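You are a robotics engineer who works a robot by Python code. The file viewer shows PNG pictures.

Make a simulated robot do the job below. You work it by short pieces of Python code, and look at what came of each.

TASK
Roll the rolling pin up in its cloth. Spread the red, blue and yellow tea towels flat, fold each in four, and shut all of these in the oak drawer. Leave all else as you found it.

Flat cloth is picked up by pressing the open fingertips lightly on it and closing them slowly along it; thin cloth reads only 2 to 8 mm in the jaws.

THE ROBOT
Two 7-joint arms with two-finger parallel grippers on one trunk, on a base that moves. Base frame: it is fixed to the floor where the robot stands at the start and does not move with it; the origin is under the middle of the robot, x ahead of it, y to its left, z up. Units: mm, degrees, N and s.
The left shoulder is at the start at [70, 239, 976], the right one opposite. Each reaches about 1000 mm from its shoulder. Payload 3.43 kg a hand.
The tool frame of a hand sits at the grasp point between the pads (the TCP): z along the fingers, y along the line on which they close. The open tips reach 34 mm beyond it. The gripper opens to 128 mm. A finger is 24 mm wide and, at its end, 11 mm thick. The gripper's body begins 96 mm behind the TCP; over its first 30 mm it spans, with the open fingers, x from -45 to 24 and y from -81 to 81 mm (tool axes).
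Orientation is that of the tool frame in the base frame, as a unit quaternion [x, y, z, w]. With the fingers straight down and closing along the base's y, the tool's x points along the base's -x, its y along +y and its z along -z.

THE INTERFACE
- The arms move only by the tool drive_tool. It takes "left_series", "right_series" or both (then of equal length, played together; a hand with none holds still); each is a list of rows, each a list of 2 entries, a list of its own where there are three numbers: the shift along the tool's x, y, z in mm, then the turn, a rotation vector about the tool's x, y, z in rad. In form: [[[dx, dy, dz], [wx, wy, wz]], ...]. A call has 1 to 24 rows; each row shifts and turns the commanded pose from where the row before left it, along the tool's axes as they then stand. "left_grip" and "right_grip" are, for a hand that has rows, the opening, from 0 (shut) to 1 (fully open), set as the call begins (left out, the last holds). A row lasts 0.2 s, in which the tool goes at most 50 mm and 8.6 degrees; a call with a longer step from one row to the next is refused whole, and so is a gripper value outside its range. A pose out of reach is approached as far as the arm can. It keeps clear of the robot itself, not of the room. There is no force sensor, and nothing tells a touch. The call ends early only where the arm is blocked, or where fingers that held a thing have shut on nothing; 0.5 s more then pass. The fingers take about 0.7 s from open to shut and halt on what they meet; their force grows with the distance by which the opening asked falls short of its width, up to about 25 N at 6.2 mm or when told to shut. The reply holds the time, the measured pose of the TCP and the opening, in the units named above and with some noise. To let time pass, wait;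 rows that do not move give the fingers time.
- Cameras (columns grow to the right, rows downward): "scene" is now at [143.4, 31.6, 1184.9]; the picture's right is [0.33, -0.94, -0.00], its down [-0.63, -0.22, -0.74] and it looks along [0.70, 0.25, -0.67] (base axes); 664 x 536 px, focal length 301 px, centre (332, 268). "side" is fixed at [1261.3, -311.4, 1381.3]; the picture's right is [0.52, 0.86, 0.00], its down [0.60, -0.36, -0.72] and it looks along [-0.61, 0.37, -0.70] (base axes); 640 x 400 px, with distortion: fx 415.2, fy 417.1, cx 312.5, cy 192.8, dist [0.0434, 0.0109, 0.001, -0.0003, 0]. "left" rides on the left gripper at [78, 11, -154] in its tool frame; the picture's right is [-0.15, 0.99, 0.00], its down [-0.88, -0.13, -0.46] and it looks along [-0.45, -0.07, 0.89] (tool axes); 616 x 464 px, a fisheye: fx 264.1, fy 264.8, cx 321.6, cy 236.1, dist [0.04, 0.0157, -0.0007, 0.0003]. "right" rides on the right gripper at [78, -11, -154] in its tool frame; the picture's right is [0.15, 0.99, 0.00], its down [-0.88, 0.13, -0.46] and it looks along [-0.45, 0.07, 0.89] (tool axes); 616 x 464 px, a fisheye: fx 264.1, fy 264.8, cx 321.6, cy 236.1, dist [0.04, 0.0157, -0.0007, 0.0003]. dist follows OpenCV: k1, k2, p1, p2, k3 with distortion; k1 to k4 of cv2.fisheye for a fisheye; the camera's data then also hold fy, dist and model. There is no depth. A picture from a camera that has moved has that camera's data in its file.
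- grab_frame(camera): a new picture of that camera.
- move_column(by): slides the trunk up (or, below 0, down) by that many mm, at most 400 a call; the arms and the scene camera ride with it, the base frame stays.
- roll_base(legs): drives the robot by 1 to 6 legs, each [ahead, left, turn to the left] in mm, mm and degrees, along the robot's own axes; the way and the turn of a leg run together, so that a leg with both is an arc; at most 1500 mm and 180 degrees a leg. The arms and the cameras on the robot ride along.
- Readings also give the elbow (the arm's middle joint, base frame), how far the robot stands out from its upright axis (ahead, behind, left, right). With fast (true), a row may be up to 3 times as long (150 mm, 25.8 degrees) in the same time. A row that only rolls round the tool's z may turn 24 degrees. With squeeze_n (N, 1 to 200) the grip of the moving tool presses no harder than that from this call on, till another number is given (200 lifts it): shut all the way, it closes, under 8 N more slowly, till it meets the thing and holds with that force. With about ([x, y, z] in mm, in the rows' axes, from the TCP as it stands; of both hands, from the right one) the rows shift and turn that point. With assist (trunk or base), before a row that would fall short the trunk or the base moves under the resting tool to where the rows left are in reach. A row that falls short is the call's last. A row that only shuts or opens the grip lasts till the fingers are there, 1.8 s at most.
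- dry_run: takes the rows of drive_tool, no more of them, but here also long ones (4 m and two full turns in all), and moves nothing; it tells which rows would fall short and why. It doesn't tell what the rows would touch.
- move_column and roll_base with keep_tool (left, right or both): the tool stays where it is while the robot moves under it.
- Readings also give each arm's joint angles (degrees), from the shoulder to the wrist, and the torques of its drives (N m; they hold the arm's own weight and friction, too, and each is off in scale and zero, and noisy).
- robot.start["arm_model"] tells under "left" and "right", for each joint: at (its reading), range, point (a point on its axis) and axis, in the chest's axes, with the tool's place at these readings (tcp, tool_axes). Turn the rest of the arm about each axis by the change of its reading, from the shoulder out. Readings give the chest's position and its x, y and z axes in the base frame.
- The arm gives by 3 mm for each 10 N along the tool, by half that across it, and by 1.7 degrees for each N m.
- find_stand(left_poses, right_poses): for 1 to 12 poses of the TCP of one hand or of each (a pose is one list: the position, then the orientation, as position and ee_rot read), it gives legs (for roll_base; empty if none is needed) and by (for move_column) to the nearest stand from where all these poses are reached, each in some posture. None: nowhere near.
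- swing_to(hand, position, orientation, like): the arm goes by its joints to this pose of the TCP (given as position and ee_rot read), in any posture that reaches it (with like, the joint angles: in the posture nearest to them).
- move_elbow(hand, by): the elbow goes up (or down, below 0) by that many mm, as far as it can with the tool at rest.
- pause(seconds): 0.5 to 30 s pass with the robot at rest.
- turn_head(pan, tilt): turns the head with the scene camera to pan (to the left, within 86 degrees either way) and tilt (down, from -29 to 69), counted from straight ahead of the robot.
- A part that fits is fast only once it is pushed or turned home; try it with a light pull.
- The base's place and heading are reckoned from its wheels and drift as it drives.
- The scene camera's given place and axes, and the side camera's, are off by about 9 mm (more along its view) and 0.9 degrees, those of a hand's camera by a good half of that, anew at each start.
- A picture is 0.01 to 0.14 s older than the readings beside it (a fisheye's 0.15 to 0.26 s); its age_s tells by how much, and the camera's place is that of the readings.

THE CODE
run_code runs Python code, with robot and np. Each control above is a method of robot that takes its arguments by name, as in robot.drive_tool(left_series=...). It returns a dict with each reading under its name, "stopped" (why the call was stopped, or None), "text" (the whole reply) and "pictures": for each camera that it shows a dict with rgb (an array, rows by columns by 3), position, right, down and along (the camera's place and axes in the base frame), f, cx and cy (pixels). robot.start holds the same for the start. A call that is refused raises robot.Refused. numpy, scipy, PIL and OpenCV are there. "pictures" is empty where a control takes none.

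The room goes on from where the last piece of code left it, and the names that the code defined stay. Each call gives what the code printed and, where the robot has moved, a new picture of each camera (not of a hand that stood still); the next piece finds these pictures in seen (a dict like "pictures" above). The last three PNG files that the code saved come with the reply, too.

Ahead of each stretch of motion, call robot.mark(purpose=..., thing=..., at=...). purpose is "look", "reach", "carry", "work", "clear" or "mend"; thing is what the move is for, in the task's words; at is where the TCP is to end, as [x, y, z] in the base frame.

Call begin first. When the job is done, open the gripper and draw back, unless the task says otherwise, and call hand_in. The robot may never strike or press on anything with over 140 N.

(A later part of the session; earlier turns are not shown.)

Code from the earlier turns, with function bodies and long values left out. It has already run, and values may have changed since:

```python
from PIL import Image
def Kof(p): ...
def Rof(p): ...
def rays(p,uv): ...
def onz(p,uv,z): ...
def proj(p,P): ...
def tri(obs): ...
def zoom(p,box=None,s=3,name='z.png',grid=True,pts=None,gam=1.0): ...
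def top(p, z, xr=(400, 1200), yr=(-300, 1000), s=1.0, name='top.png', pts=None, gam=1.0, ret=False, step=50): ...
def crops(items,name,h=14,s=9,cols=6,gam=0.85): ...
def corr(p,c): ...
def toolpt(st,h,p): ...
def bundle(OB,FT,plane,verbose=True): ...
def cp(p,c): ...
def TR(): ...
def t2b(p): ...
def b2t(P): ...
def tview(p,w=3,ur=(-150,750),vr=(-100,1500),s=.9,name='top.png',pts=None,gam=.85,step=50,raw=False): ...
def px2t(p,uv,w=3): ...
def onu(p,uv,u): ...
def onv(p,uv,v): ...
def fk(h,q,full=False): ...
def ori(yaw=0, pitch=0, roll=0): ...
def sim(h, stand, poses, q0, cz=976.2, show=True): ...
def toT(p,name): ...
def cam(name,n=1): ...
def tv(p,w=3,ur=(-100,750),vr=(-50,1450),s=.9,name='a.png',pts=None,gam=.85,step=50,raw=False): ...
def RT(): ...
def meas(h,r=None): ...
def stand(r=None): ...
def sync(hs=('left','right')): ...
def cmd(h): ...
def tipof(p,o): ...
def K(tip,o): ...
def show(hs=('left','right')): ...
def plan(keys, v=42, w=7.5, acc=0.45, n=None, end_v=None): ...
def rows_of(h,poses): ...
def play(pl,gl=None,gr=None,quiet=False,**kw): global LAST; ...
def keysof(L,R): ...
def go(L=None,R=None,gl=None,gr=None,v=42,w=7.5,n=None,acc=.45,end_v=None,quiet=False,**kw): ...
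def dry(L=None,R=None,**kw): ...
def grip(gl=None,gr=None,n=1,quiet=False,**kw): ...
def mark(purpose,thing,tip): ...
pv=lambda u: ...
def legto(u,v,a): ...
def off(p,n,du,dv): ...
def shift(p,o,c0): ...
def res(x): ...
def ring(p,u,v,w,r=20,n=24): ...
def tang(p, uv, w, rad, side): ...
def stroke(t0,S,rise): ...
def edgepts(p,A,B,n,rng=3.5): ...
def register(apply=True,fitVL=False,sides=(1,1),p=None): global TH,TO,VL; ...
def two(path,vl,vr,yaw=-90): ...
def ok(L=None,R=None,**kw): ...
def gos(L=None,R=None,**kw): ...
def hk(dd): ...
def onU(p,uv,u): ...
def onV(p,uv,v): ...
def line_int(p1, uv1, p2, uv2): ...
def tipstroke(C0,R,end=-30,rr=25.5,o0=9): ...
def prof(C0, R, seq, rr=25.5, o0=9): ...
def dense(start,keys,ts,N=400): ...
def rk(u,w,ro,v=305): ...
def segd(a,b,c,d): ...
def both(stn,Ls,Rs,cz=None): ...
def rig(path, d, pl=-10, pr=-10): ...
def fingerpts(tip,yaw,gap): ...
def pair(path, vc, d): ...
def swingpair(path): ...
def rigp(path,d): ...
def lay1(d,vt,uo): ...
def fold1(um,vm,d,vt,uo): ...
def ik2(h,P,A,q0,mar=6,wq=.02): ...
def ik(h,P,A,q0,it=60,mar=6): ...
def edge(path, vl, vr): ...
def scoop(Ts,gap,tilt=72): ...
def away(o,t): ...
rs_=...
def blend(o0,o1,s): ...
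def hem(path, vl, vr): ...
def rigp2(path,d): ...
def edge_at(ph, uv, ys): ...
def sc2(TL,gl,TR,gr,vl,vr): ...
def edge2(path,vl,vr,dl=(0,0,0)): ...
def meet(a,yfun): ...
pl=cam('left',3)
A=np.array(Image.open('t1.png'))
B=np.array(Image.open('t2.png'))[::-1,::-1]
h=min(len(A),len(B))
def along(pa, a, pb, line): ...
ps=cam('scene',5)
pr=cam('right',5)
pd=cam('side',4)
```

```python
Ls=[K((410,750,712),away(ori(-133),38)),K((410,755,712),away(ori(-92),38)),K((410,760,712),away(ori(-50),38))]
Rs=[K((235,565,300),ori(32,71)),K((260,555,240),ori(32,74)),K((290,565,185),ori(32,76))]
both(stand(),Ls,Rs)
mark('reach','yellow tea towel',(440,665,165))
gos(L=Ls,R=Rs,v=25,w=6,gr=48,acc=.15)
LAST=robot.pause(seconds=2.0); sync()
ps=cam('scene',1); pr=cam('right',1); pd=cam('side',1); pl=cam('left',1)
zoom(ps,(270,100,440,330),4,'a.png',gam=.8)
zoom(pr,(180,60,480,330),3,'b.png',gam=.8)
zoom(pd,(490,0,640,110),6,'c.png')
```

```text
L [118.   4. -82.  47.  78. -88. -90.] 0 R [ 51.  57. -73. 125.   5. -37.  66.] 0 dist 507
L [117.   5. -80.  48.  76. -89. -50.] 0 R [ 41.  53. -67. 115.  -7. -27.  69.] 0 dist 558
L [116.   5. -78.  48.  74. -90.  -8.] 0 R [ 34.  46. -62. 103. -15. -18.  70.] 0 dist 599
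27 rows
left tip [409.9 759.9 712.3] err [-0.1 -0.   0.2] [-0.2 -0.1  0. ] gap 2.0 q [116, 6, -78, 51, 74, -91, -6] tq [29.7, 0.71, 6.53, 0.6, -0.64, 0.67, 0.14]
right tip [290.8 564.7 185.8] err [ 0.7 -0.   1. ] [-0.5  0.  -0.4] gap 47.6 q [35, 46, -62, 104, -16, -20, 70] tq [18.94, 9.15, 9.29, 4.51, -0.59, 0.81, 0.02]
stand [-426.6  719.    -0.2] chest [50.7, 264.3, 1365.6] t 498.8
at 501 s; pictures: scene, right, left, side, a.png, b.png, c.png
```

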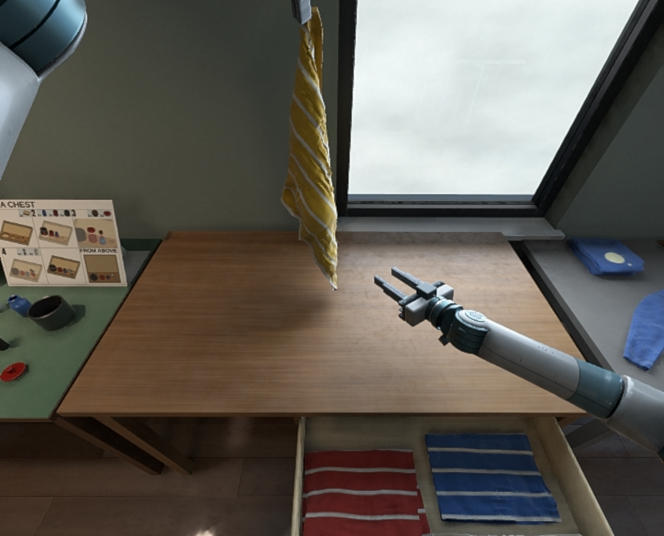

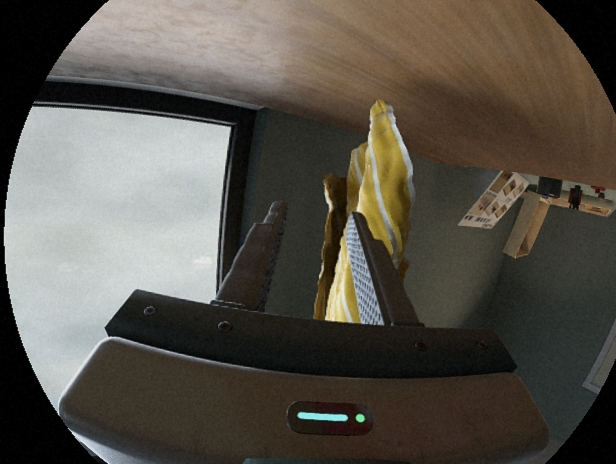

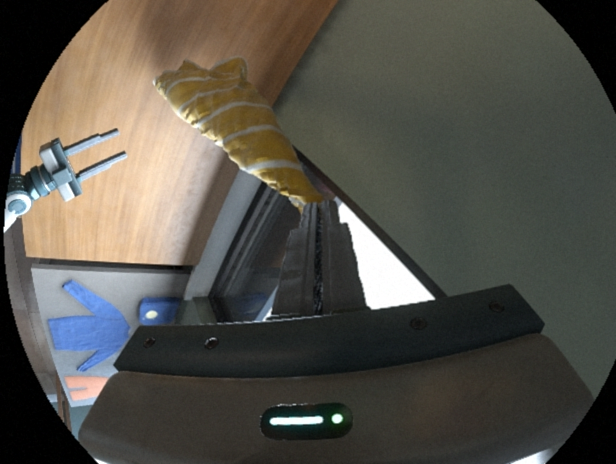

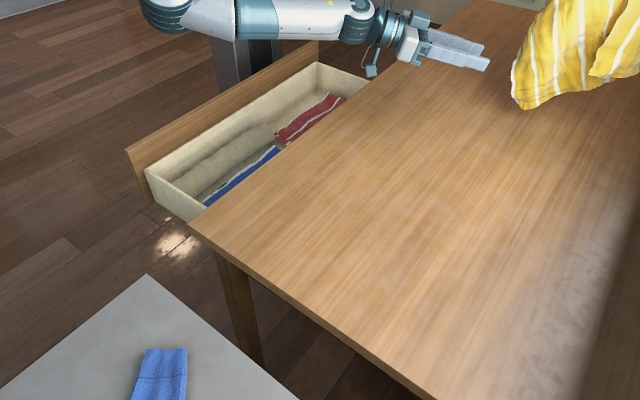

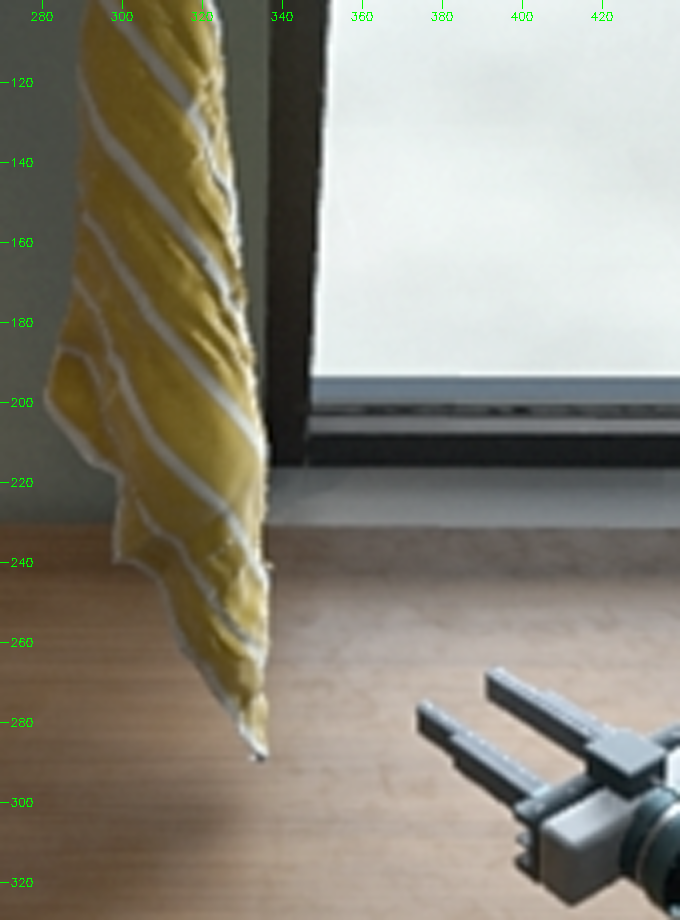

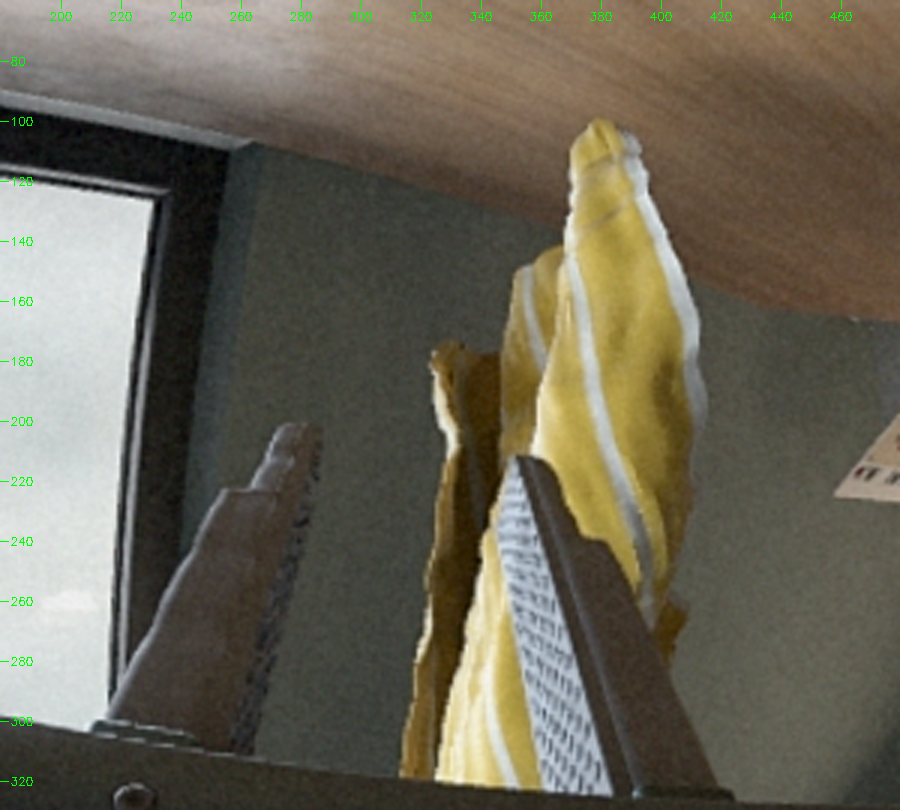

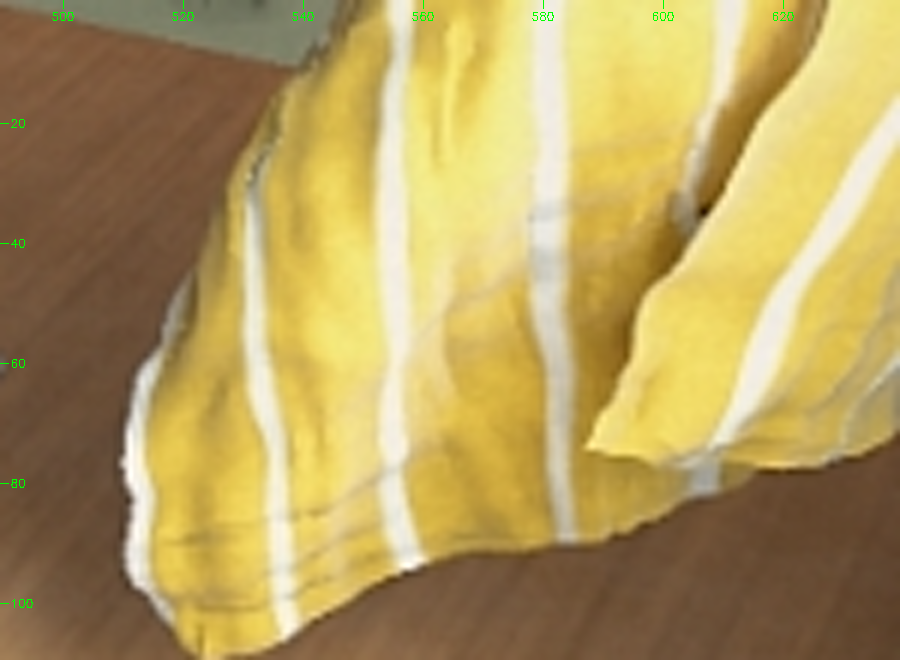

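```python
ims=[];ids=[]
for i in range(6):
    p=cam('right',1); d=cam('side',1)
    ims.append(rs_(p,(290,130,400,260),2)); ids.append(rs_(d,(530,0,640,110),2))
    import time; time.sleep(.15)
Image.fromarray(np.vstack([np.hstack(ims),np.hstack(ids)])).save('a.png')
zoom(p,(290,140,390,260),8,'b.png',gam=.7); zoom(d,(560,20,640,100),10,'c.png')
pr=p; pd=d
```

```text
at 503 s; pictures: a.png, b.png, c.png
```

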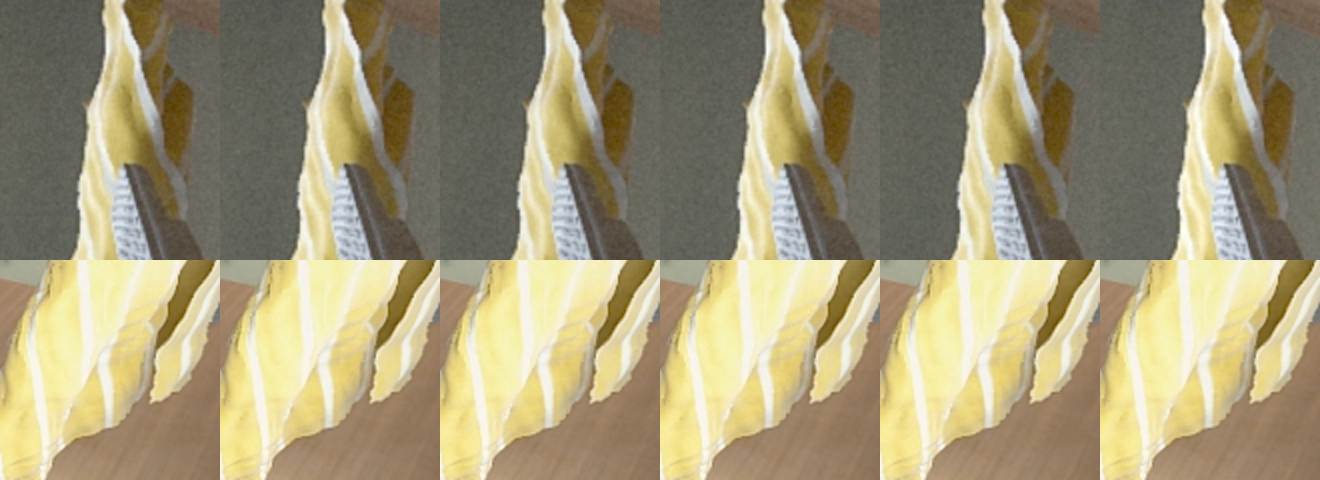

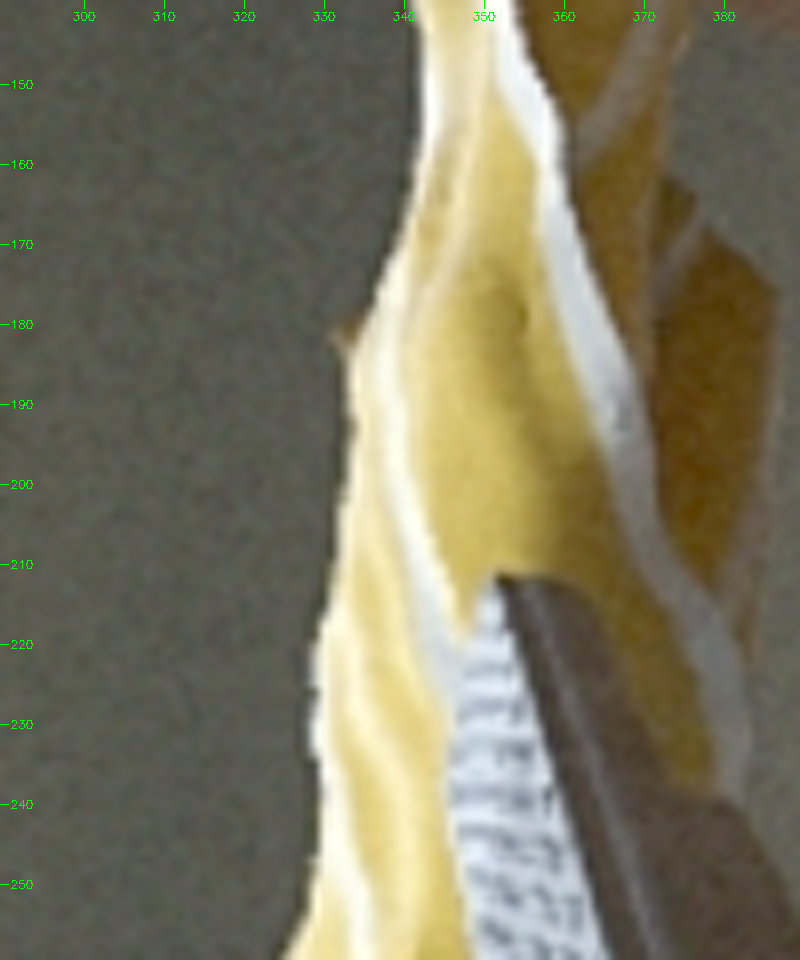

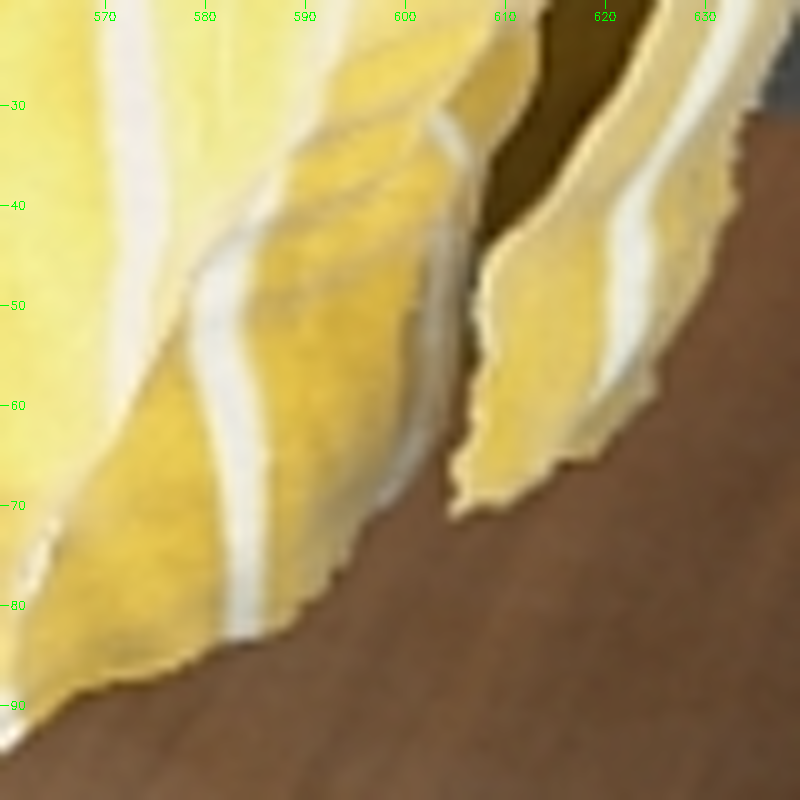

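```python
ims=[];ids=[];ils=[]
for i in range(5):
    LAST=robot.pause(seconds=1.0)
    p=cam('right',1); d=cam('side',1); l=cam('left',1)
    ims.append(rs_(p,(290,80,420,260),2)); ids.append(rs_(d,(510,0,640,120),2)); ils.append(rs_(l,(140,30,270,140),2))
sync()
Image.fromarray(np.vstack([np.hstack(ims),np.hstack(ids),np.hstack(ils)])).save('a.png')
pr=p; pd=d; pl=l
```

```text
at 508 s; pictures: scene, side, a.png
```

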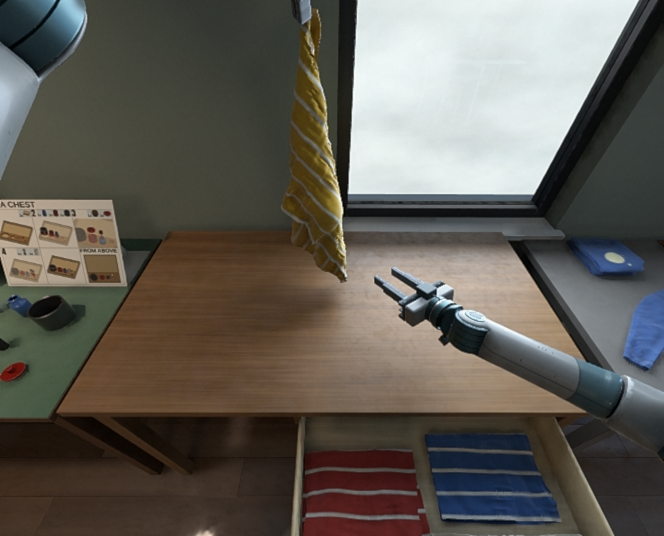

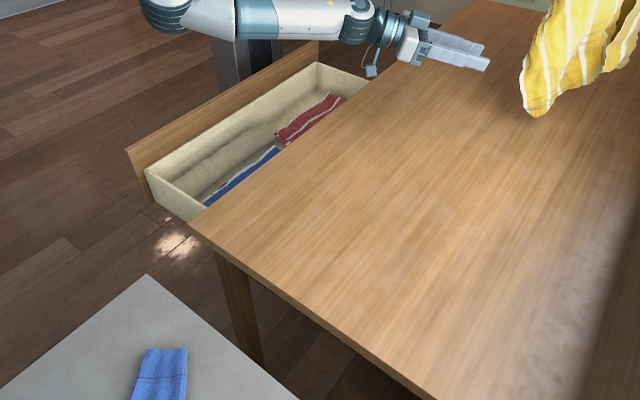

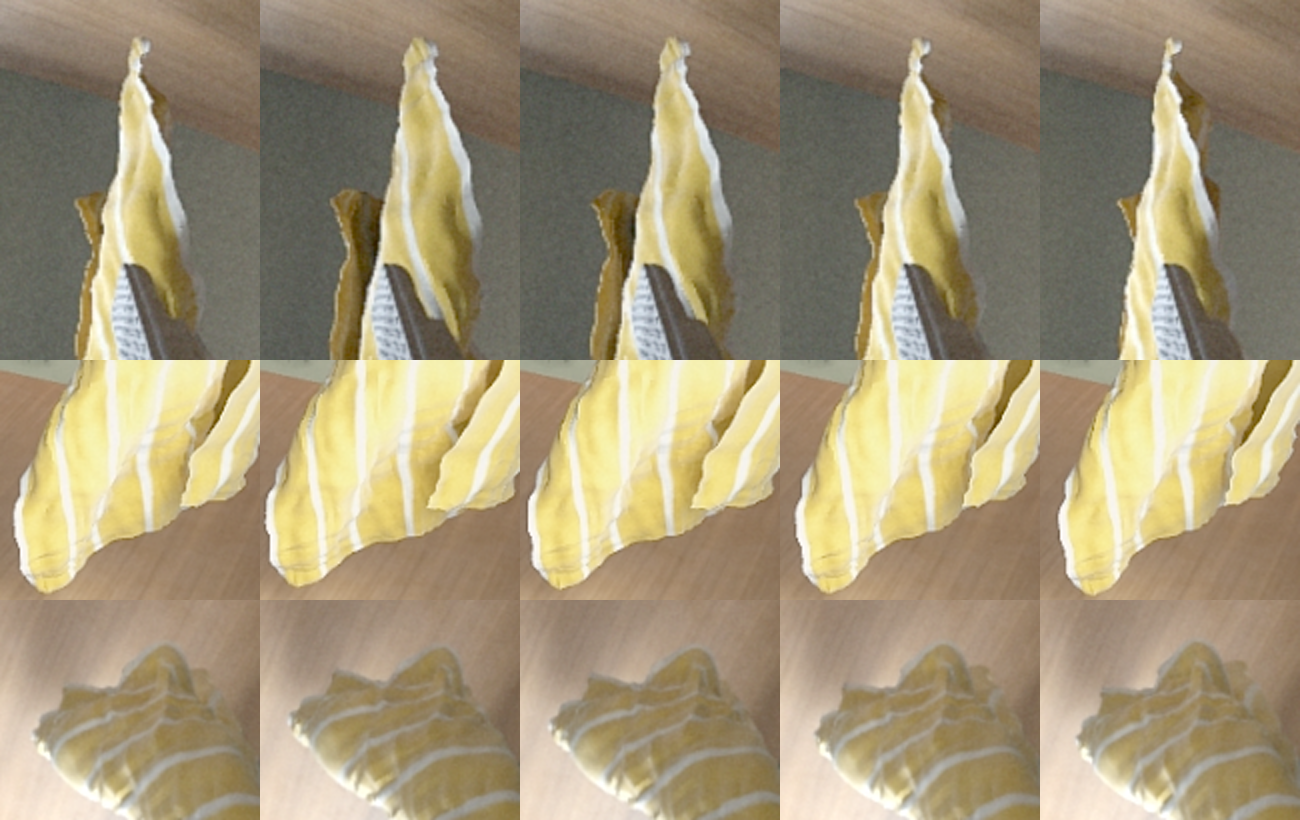

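```python
pr=cam('right',1); pd=cam('side',1); ps=cam('scene',1)
zoom(pr,(290,140,390,260),8,'b.png',gam=.7); zoom(pd,(560,0,640,100),9,'c.png')
print(tri([(pr,(327,181)),(pd,(601.5,73))]), tri([(pr,(325,180)),(pd,(594,74))]), tri([(pr,(329,180)),(pd,(604,72))]))
print(tri([(pr,(358,100)),(pd,(535,116))]))
```

```text
(array([484.3, 705.8, 153.3]), array([1.4, 1.4])) (array([473.8, 694.3, 152.6]), array([1., 1.])) (array([487.6, 712.6, 152.2]), array([0.2, 0.2]))
(array([409.6, 683.3,  33.2]), array([0.8, 0.8]))
at 508 s; pictures: b.png, c.png
```

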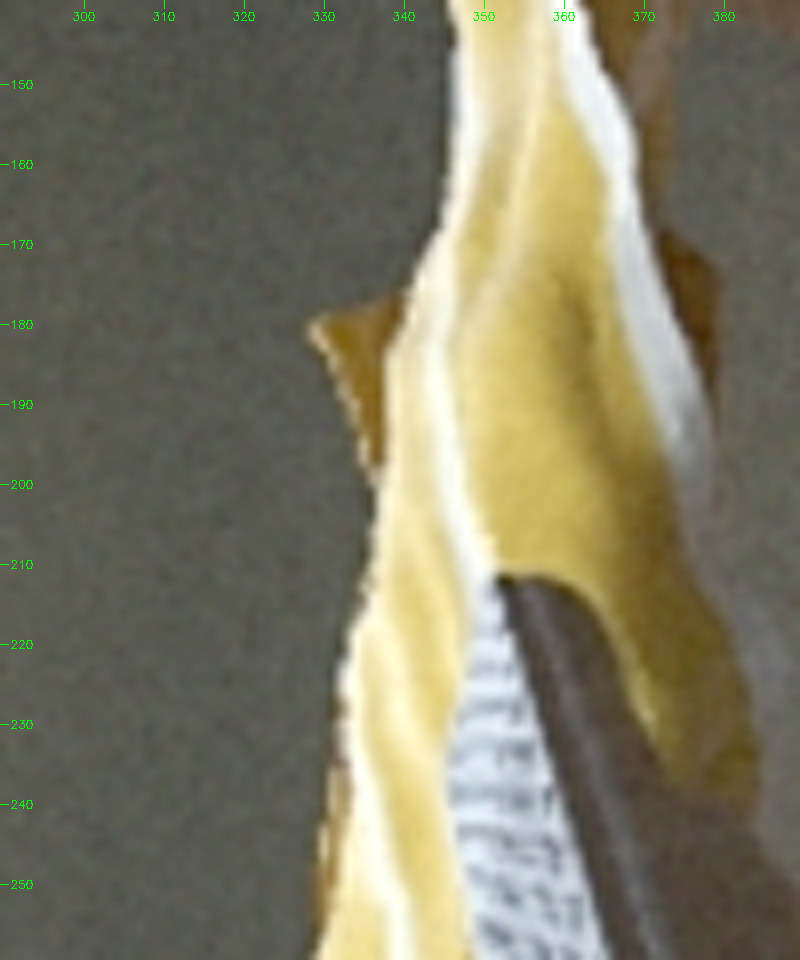

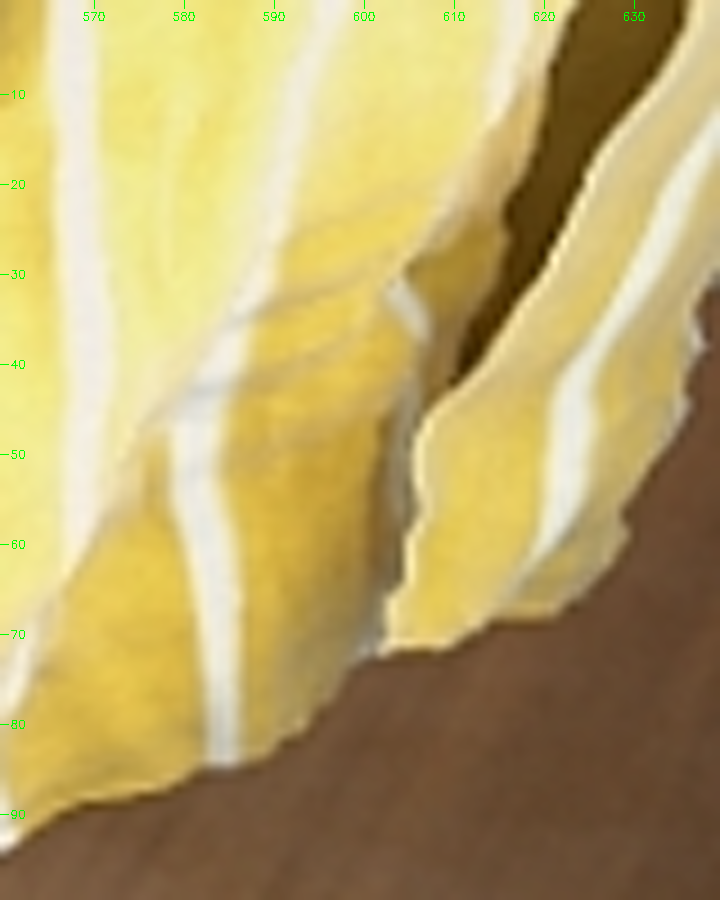

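```python
print(onz(pd,[(602,72),(616,66.5)],151).round(0))
Ls=[K((380,760,712),away(ori(-50),38)),K((350,760,712),away(ori(-50),38))]
Rs=[K((345,585,175),ori(52,77)),K((396,620,168),ori(70,78))]
both(stand(),Ls+Ls[1:],Rs+[K((430,722,165),ori(70,78))])
mark('reach','yellow tea towel',(430,722,165))
gos(L=Ls,R=Rs,v=14,w=4.5,acc=.2,n=13)
pr=cam('right',1); pd=cam('side',1); ps=cam('scene',1)
zoom(pr,(220,100,440,300),5,'b.png',gam=.7); zoom(pd,(470,0,640,130),6,'c.png')
```

```text
[[485. 713. 151.]
 [501. 752. 151.]]
L [116.   9. -77.  59.  74. -93.  -2.] 0 R [ 48.  41. -72.  77. -17.  17.  75.] 0 dist 592
L [116.  12. -77.  67.  75. -96.   3.] 0 R [ 59.  21. -75.  31. -19.  58.  71.] 0 dist 592
L [116.  12. -77.  67.  75. -96.   3.] 0 R [ 63.   4. -81.  10. -12.  61.  67.] 7 dist 539
14 rows
left tip [349.2 759.2 711.8] err [-0.8 -0.7 -0.2] [-0.2  0.1 -0.1] gap 2.0 q [118, 12, -77, 68, 76, -96, 5] tq [29.2, -0.56, 8.04, -0.43, -0.68, 0.4, 0.01]
right tip [395.9 620.3 168.9] err [-0.1  0.2  0.7] [ 0.4 -0.2  0.1] gap 47.6 q [59, 23, -76, 35, -17, 57, 70] tq [29.51, 4.43, 6.7, 2.16, 0.78, 0.72, 0.01]
stand [-426.6  719.    -0.2] chest [51.4, 264.9, 1365.8] t 512.4
at 512 s; pictures: scene, right, left, side, b.png, c.png
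```

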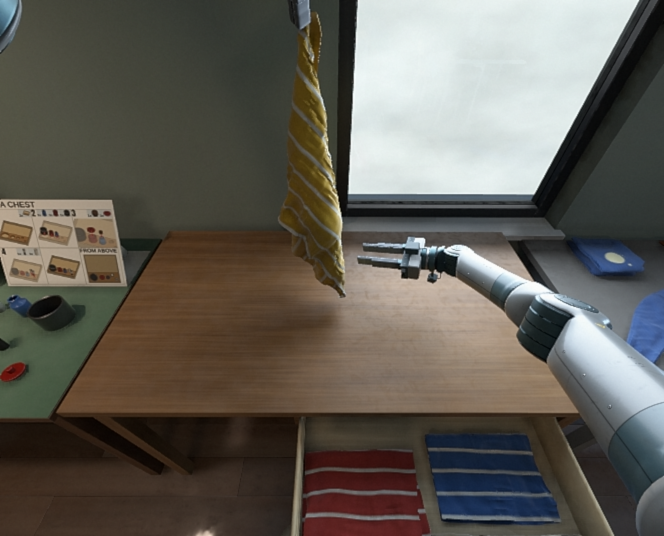

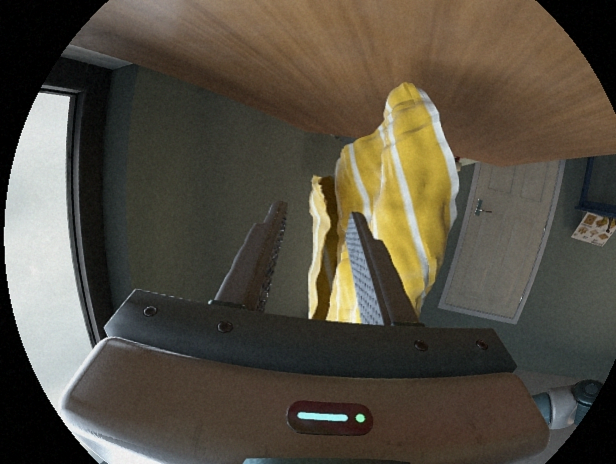

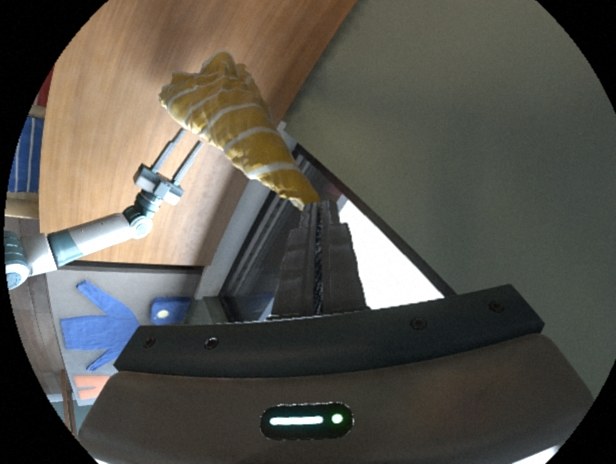

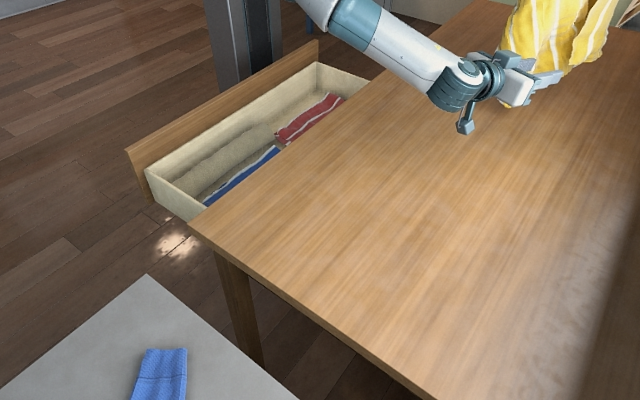

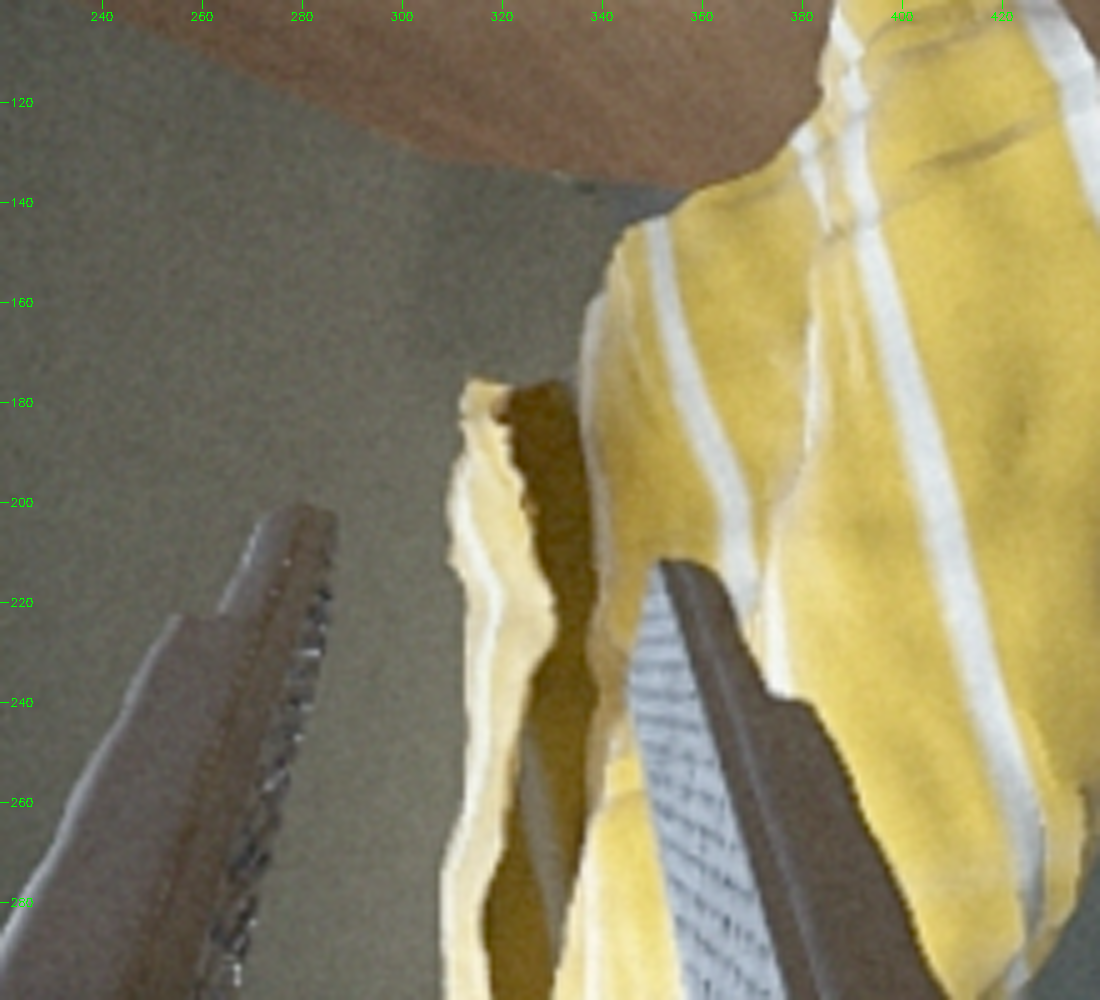

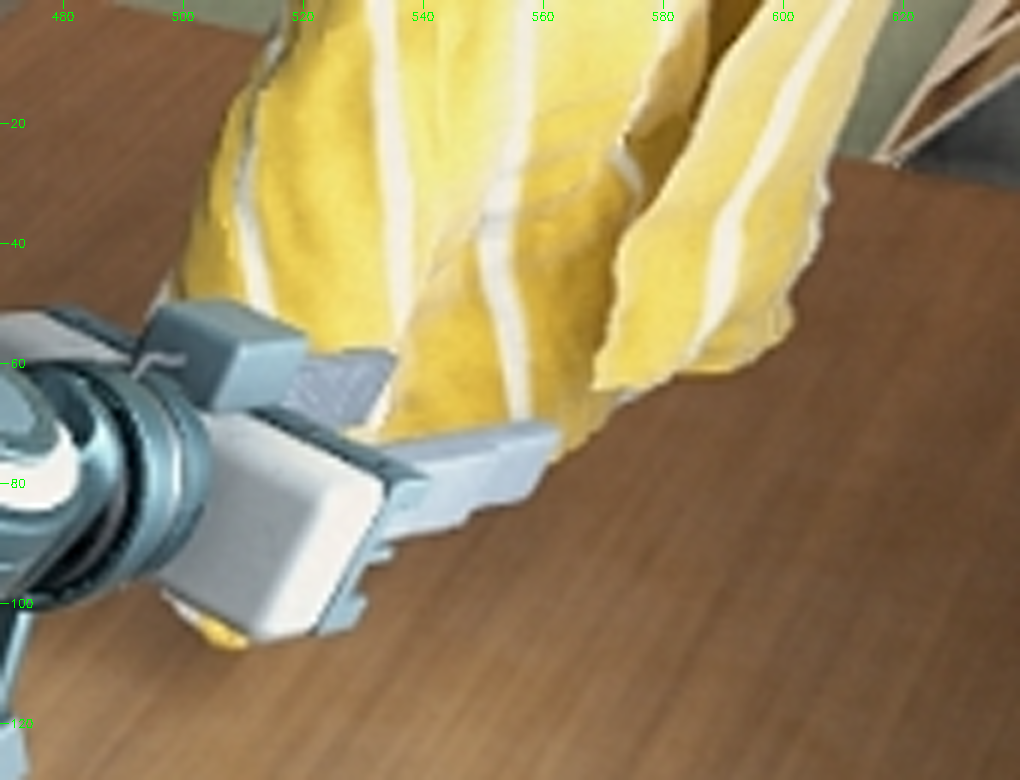

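```python
ims=[];ids=[];fr=[]
for i in range(4):
    LAST=robot.pause(seconds=0.5)
    p=cam('right',1); d=cam('side',1); fr.append((p,d))
    zoom(p,(295,160,355,220),5,'t1.png',gam=.8); zoom(d,(545,25,605,85),5,'t2.png')
    ims.append(np.array(Image.open('t1.png'))); ids.append(np.array(Image.open('t2.png')))
sync()
Image.fromarray(np.vstack([np.hstack(ims),np.hstack(ids)])).save('a.png')
print(tri([(pr,(318,181)),(pd,(568.5,64))]))
for hd in (55,60,65):
    o=sim('right',stand(),[K((430,725,166),ori(hd,78))],LAST['right_joint angles'],LAST['chest position'][2],False)[0]; print(hd,o[0].round(0),round(o[1],1))
```

```text
(array([426. , 714.9, 146. ]), array([4., 4.]))
55 [ 56.  18. -74.  49. -17.  25.  73.] 0.0
60 [ 57.  16. -75.  40. -17.  35.  72.] 0.0
65 [ 60.  11. -75.  27. -17.  47.  71.] 0.0
at 517 s; pictures: scene, side, t1.png, t2.png, a.png
```

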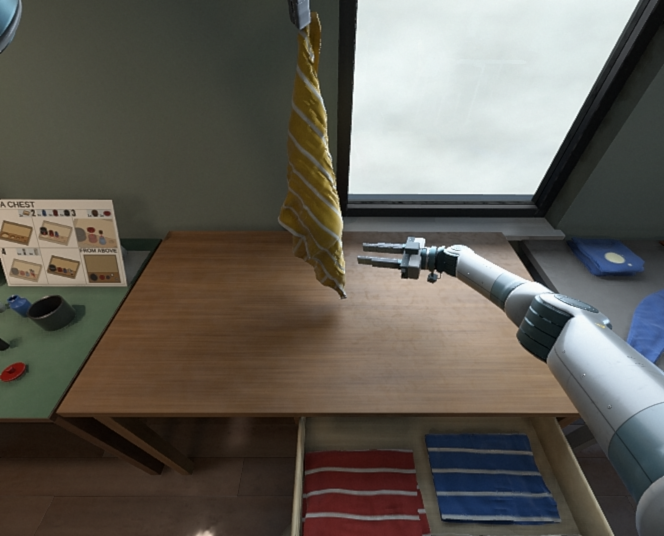

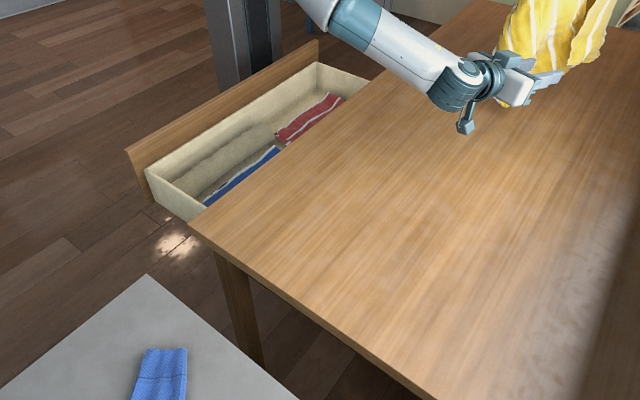

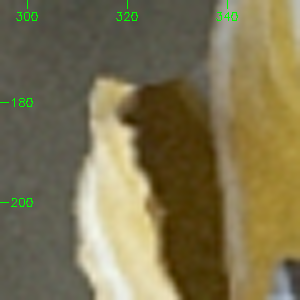

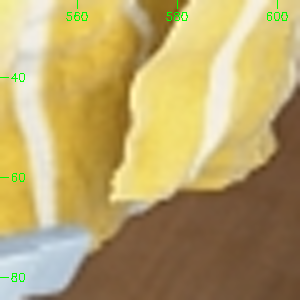

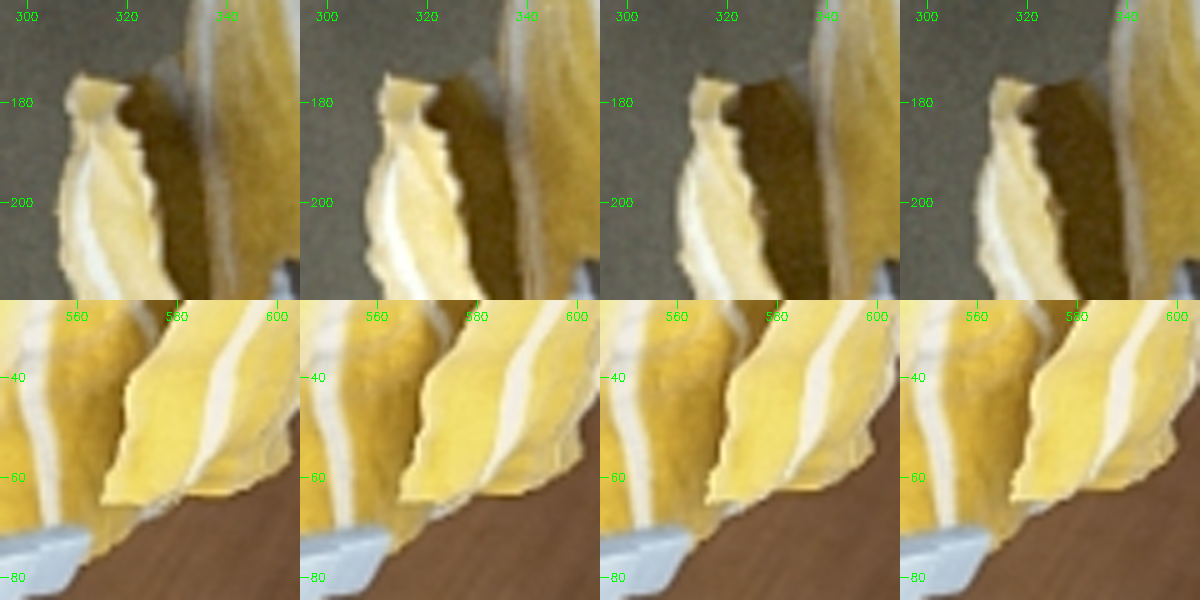

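```python
p,d=fr[-1]
X,e=tri([(p,(322,177)),(d,(566.5,64.5))]); print(X,e)
X2,e=tri([(fr[0][0],(320.5,177)),(fr[0][1],(564.7,65))]); print(X2,e)
C4=(X+X2)/2
hd=62; dr=np.array([np.cos(np.radians(hd)),np.sin(np.radians(hd)),0])
G=C4+25*dr+[0,0,13]; print(G)
gos(R=[K(G-50*dr+[0,0,4],ori(hd+3,78)),K(G,ori(hd,78))],gr=38,v=24,acc=.35)
pr=cam('right',1); pd=cam('side',1)
zoom(pr,(260,150,400,290),7,'b.png',gam=.8); zoom(pd,(520,10,620,110),8,'c.png')
```

```text
[423.1 719.9 141.3] [4.6 4.6]
[421.7 712.5 141.9] [5.6 5.6]
[434.1 738.3 154.6]
8 rows
right tip [433.7 739.  154.1] err [-0.3  0.6 -0.5] [-0.1 -0.   0.4] gap 37.8 q [58, 12, -74, 33, -18, 40, 71] tq [31.28, 0.34, 6.38, 2.64, 0.51, 0.84, -0.04]
stand [-426.6  719.    -0.2] chest [51.3, 265.7, 1365.8] t 518.7
at 519 s; pictures: scene, right, side, b.png, c.png
```

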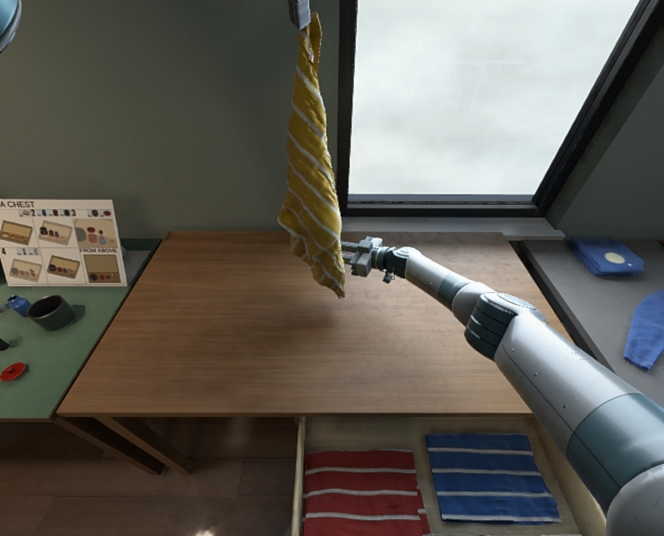

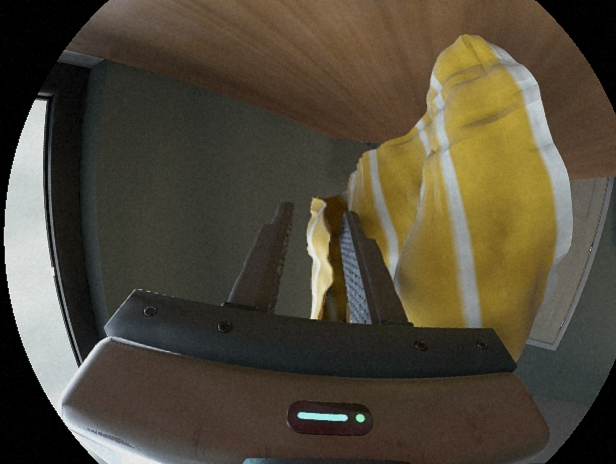

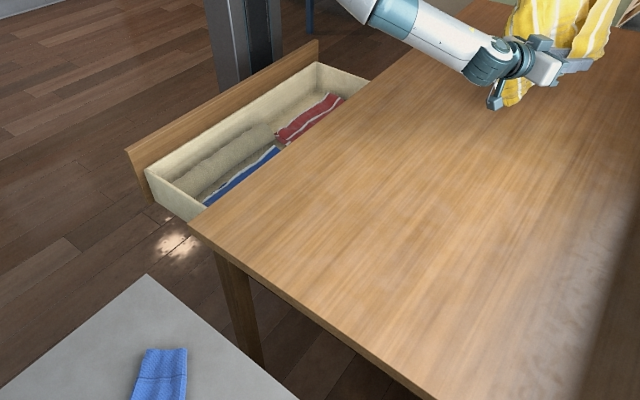

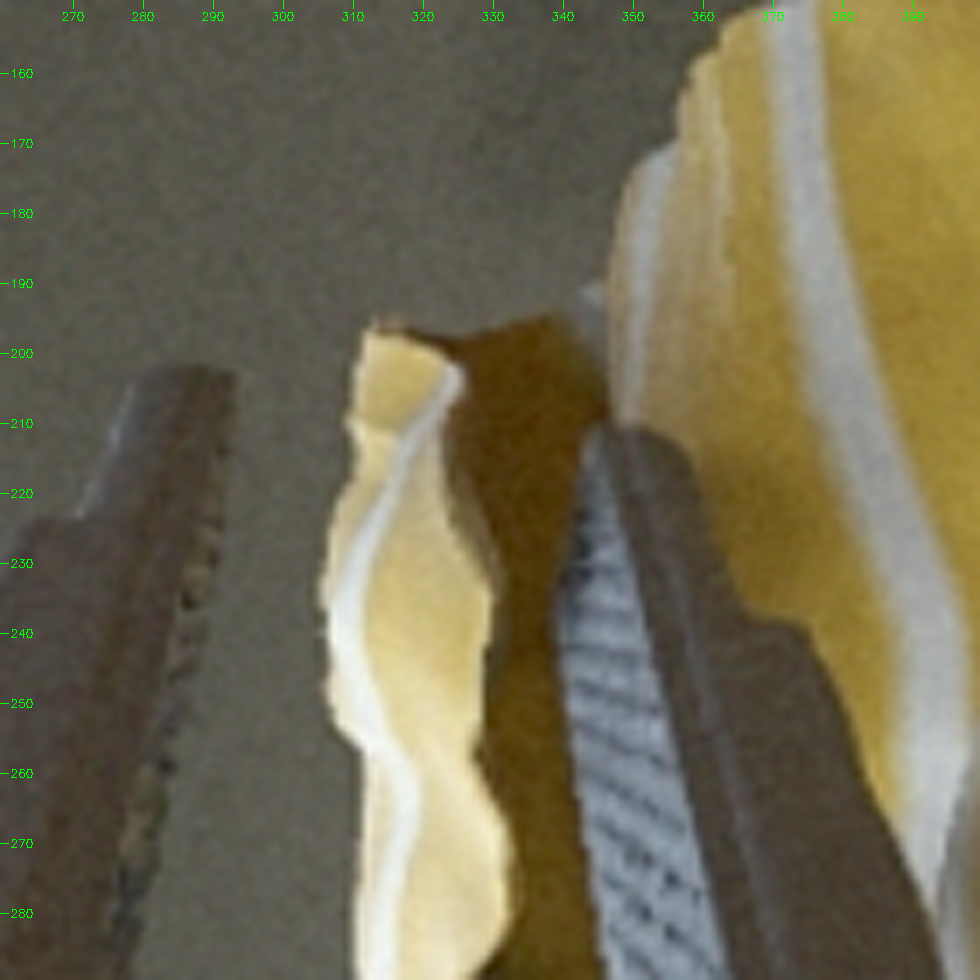

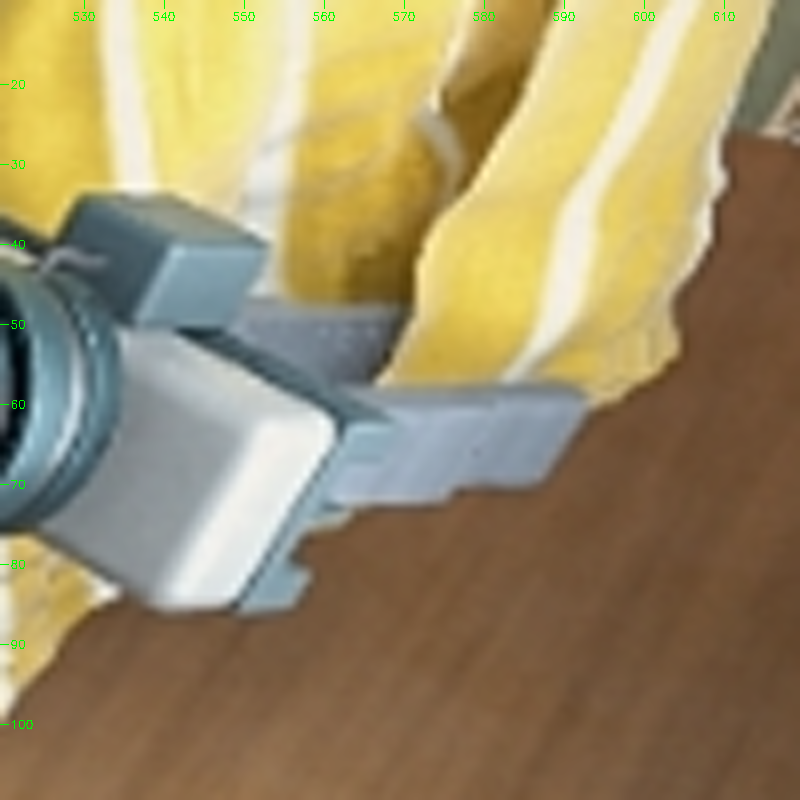

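```python
pr=cam('right',1); pd=cam('side',1)
Pm,Om=meas('right'); tip=tipof(Pm,Om)
def tool(X): return Om.inv().apply(np.array(X)-tip).round(1)
pts=np.array([tip+Om.apply([x,0,z]) for x in(-12,12) for z in(0,-20,-40)])
zoom(pr,(290,180,360,270),11,'b.png',gam=.9,pts=proj(pr,pts)); 
fing=np.array([tip+Om.apply([x,y,0]) for x in(-12,12) for y in(-30,-19,19,30)])
zoom(pd,(545,30,615,85),14,'c.png',pts=proj(pd,np.r_[pts,fing]))
print(proj(pr,pts).round(1)); print(proj(pd,pts).round(1))
```

```text
[[314.  234.3]
 [313.5 246.4]
 [312.9 261. ]
 [318.5 206.3]
 [318.4 216.3]
 [318.3 228.6]]
[[582.   52.8]
 [575.9  52.9]
 [569.7  53. ]
 [574.9  64. ]
 [568.8  64.2]
 [562.7  64.4]]
at 521 s; pictures: b.png, c.png
```

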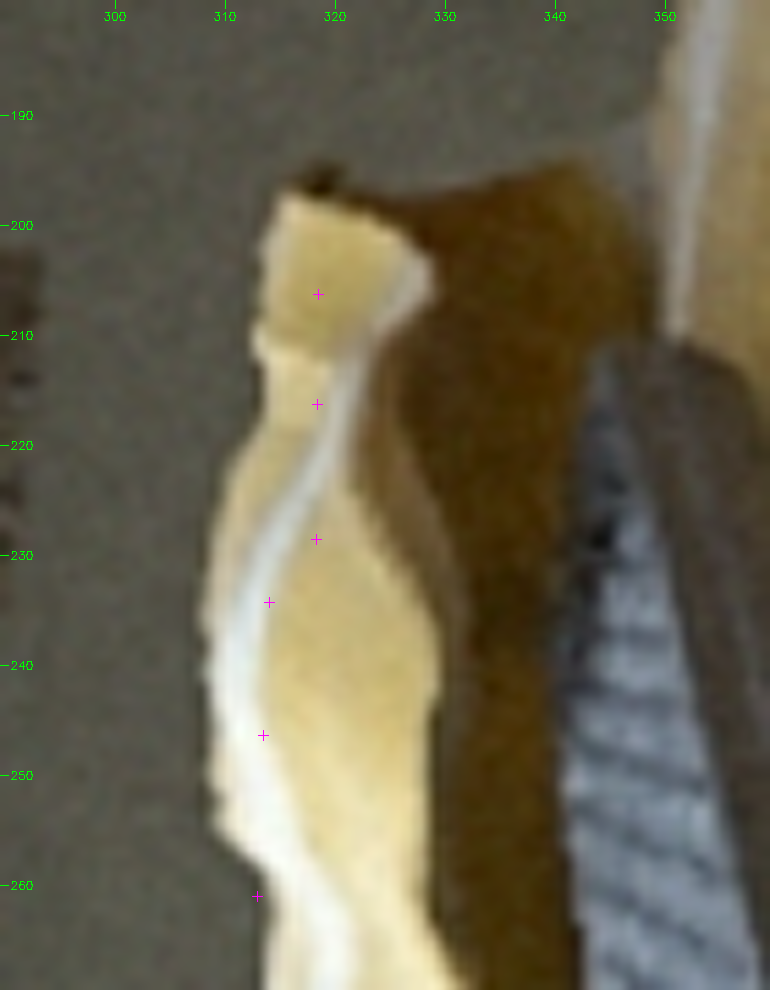

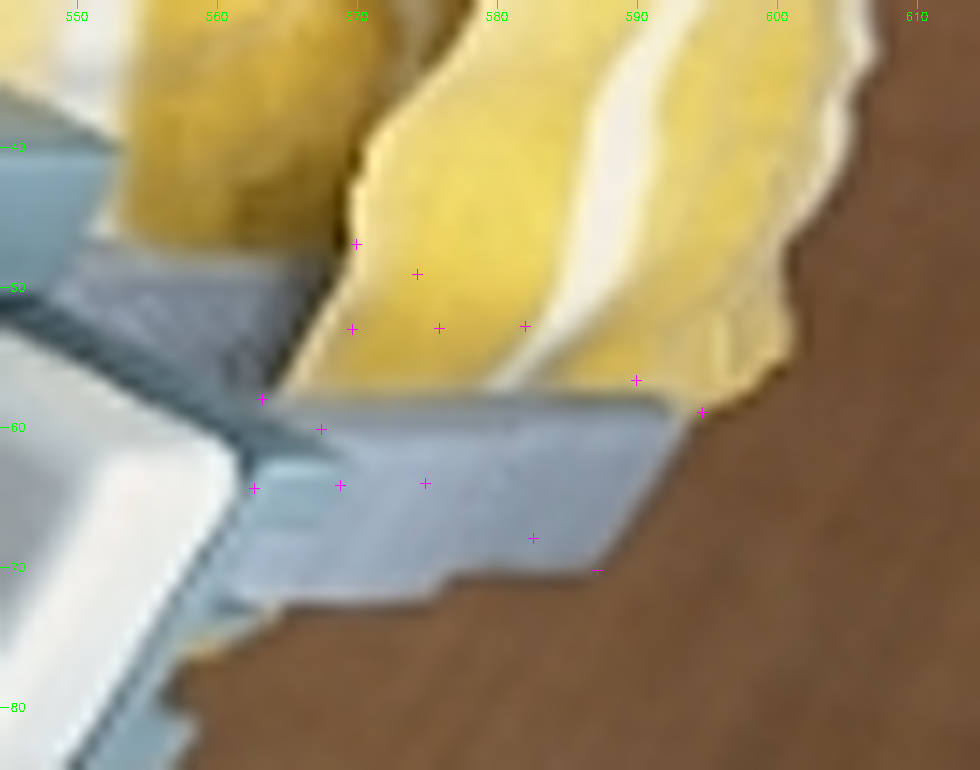

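```python
G2=G-13*dr+[0,0,1]
gos(R=[K(G2,ori(hd,78))],gr=13,v=8,quiet=True)
grip(gr=0,squeeze_n=24)
pr=cam('right',1); pd=cam('side',1)
zoom(pr,(260,150,400,290),6,'b.png',gam=.8); zoom(pd,(520,10,620,110),8,'c.png')
```

```text
1 rows
right tip [427.4 727.5 155.5] err [-0.4  0.6 -0.1] [-0.   0.1  0.4] gap 2.0 q [58, 15, -75, 37, -18, 39, 72] tq [30.93, 0.71, 6.64, 2.58, 0.5, 0.82, 0.03]
stand [-426.6  719.    -0.2] chest [51.3, 265.7, 1365.8] t 522.4
at 522 s; pictures: scene, right, side, b.png, c.png
```

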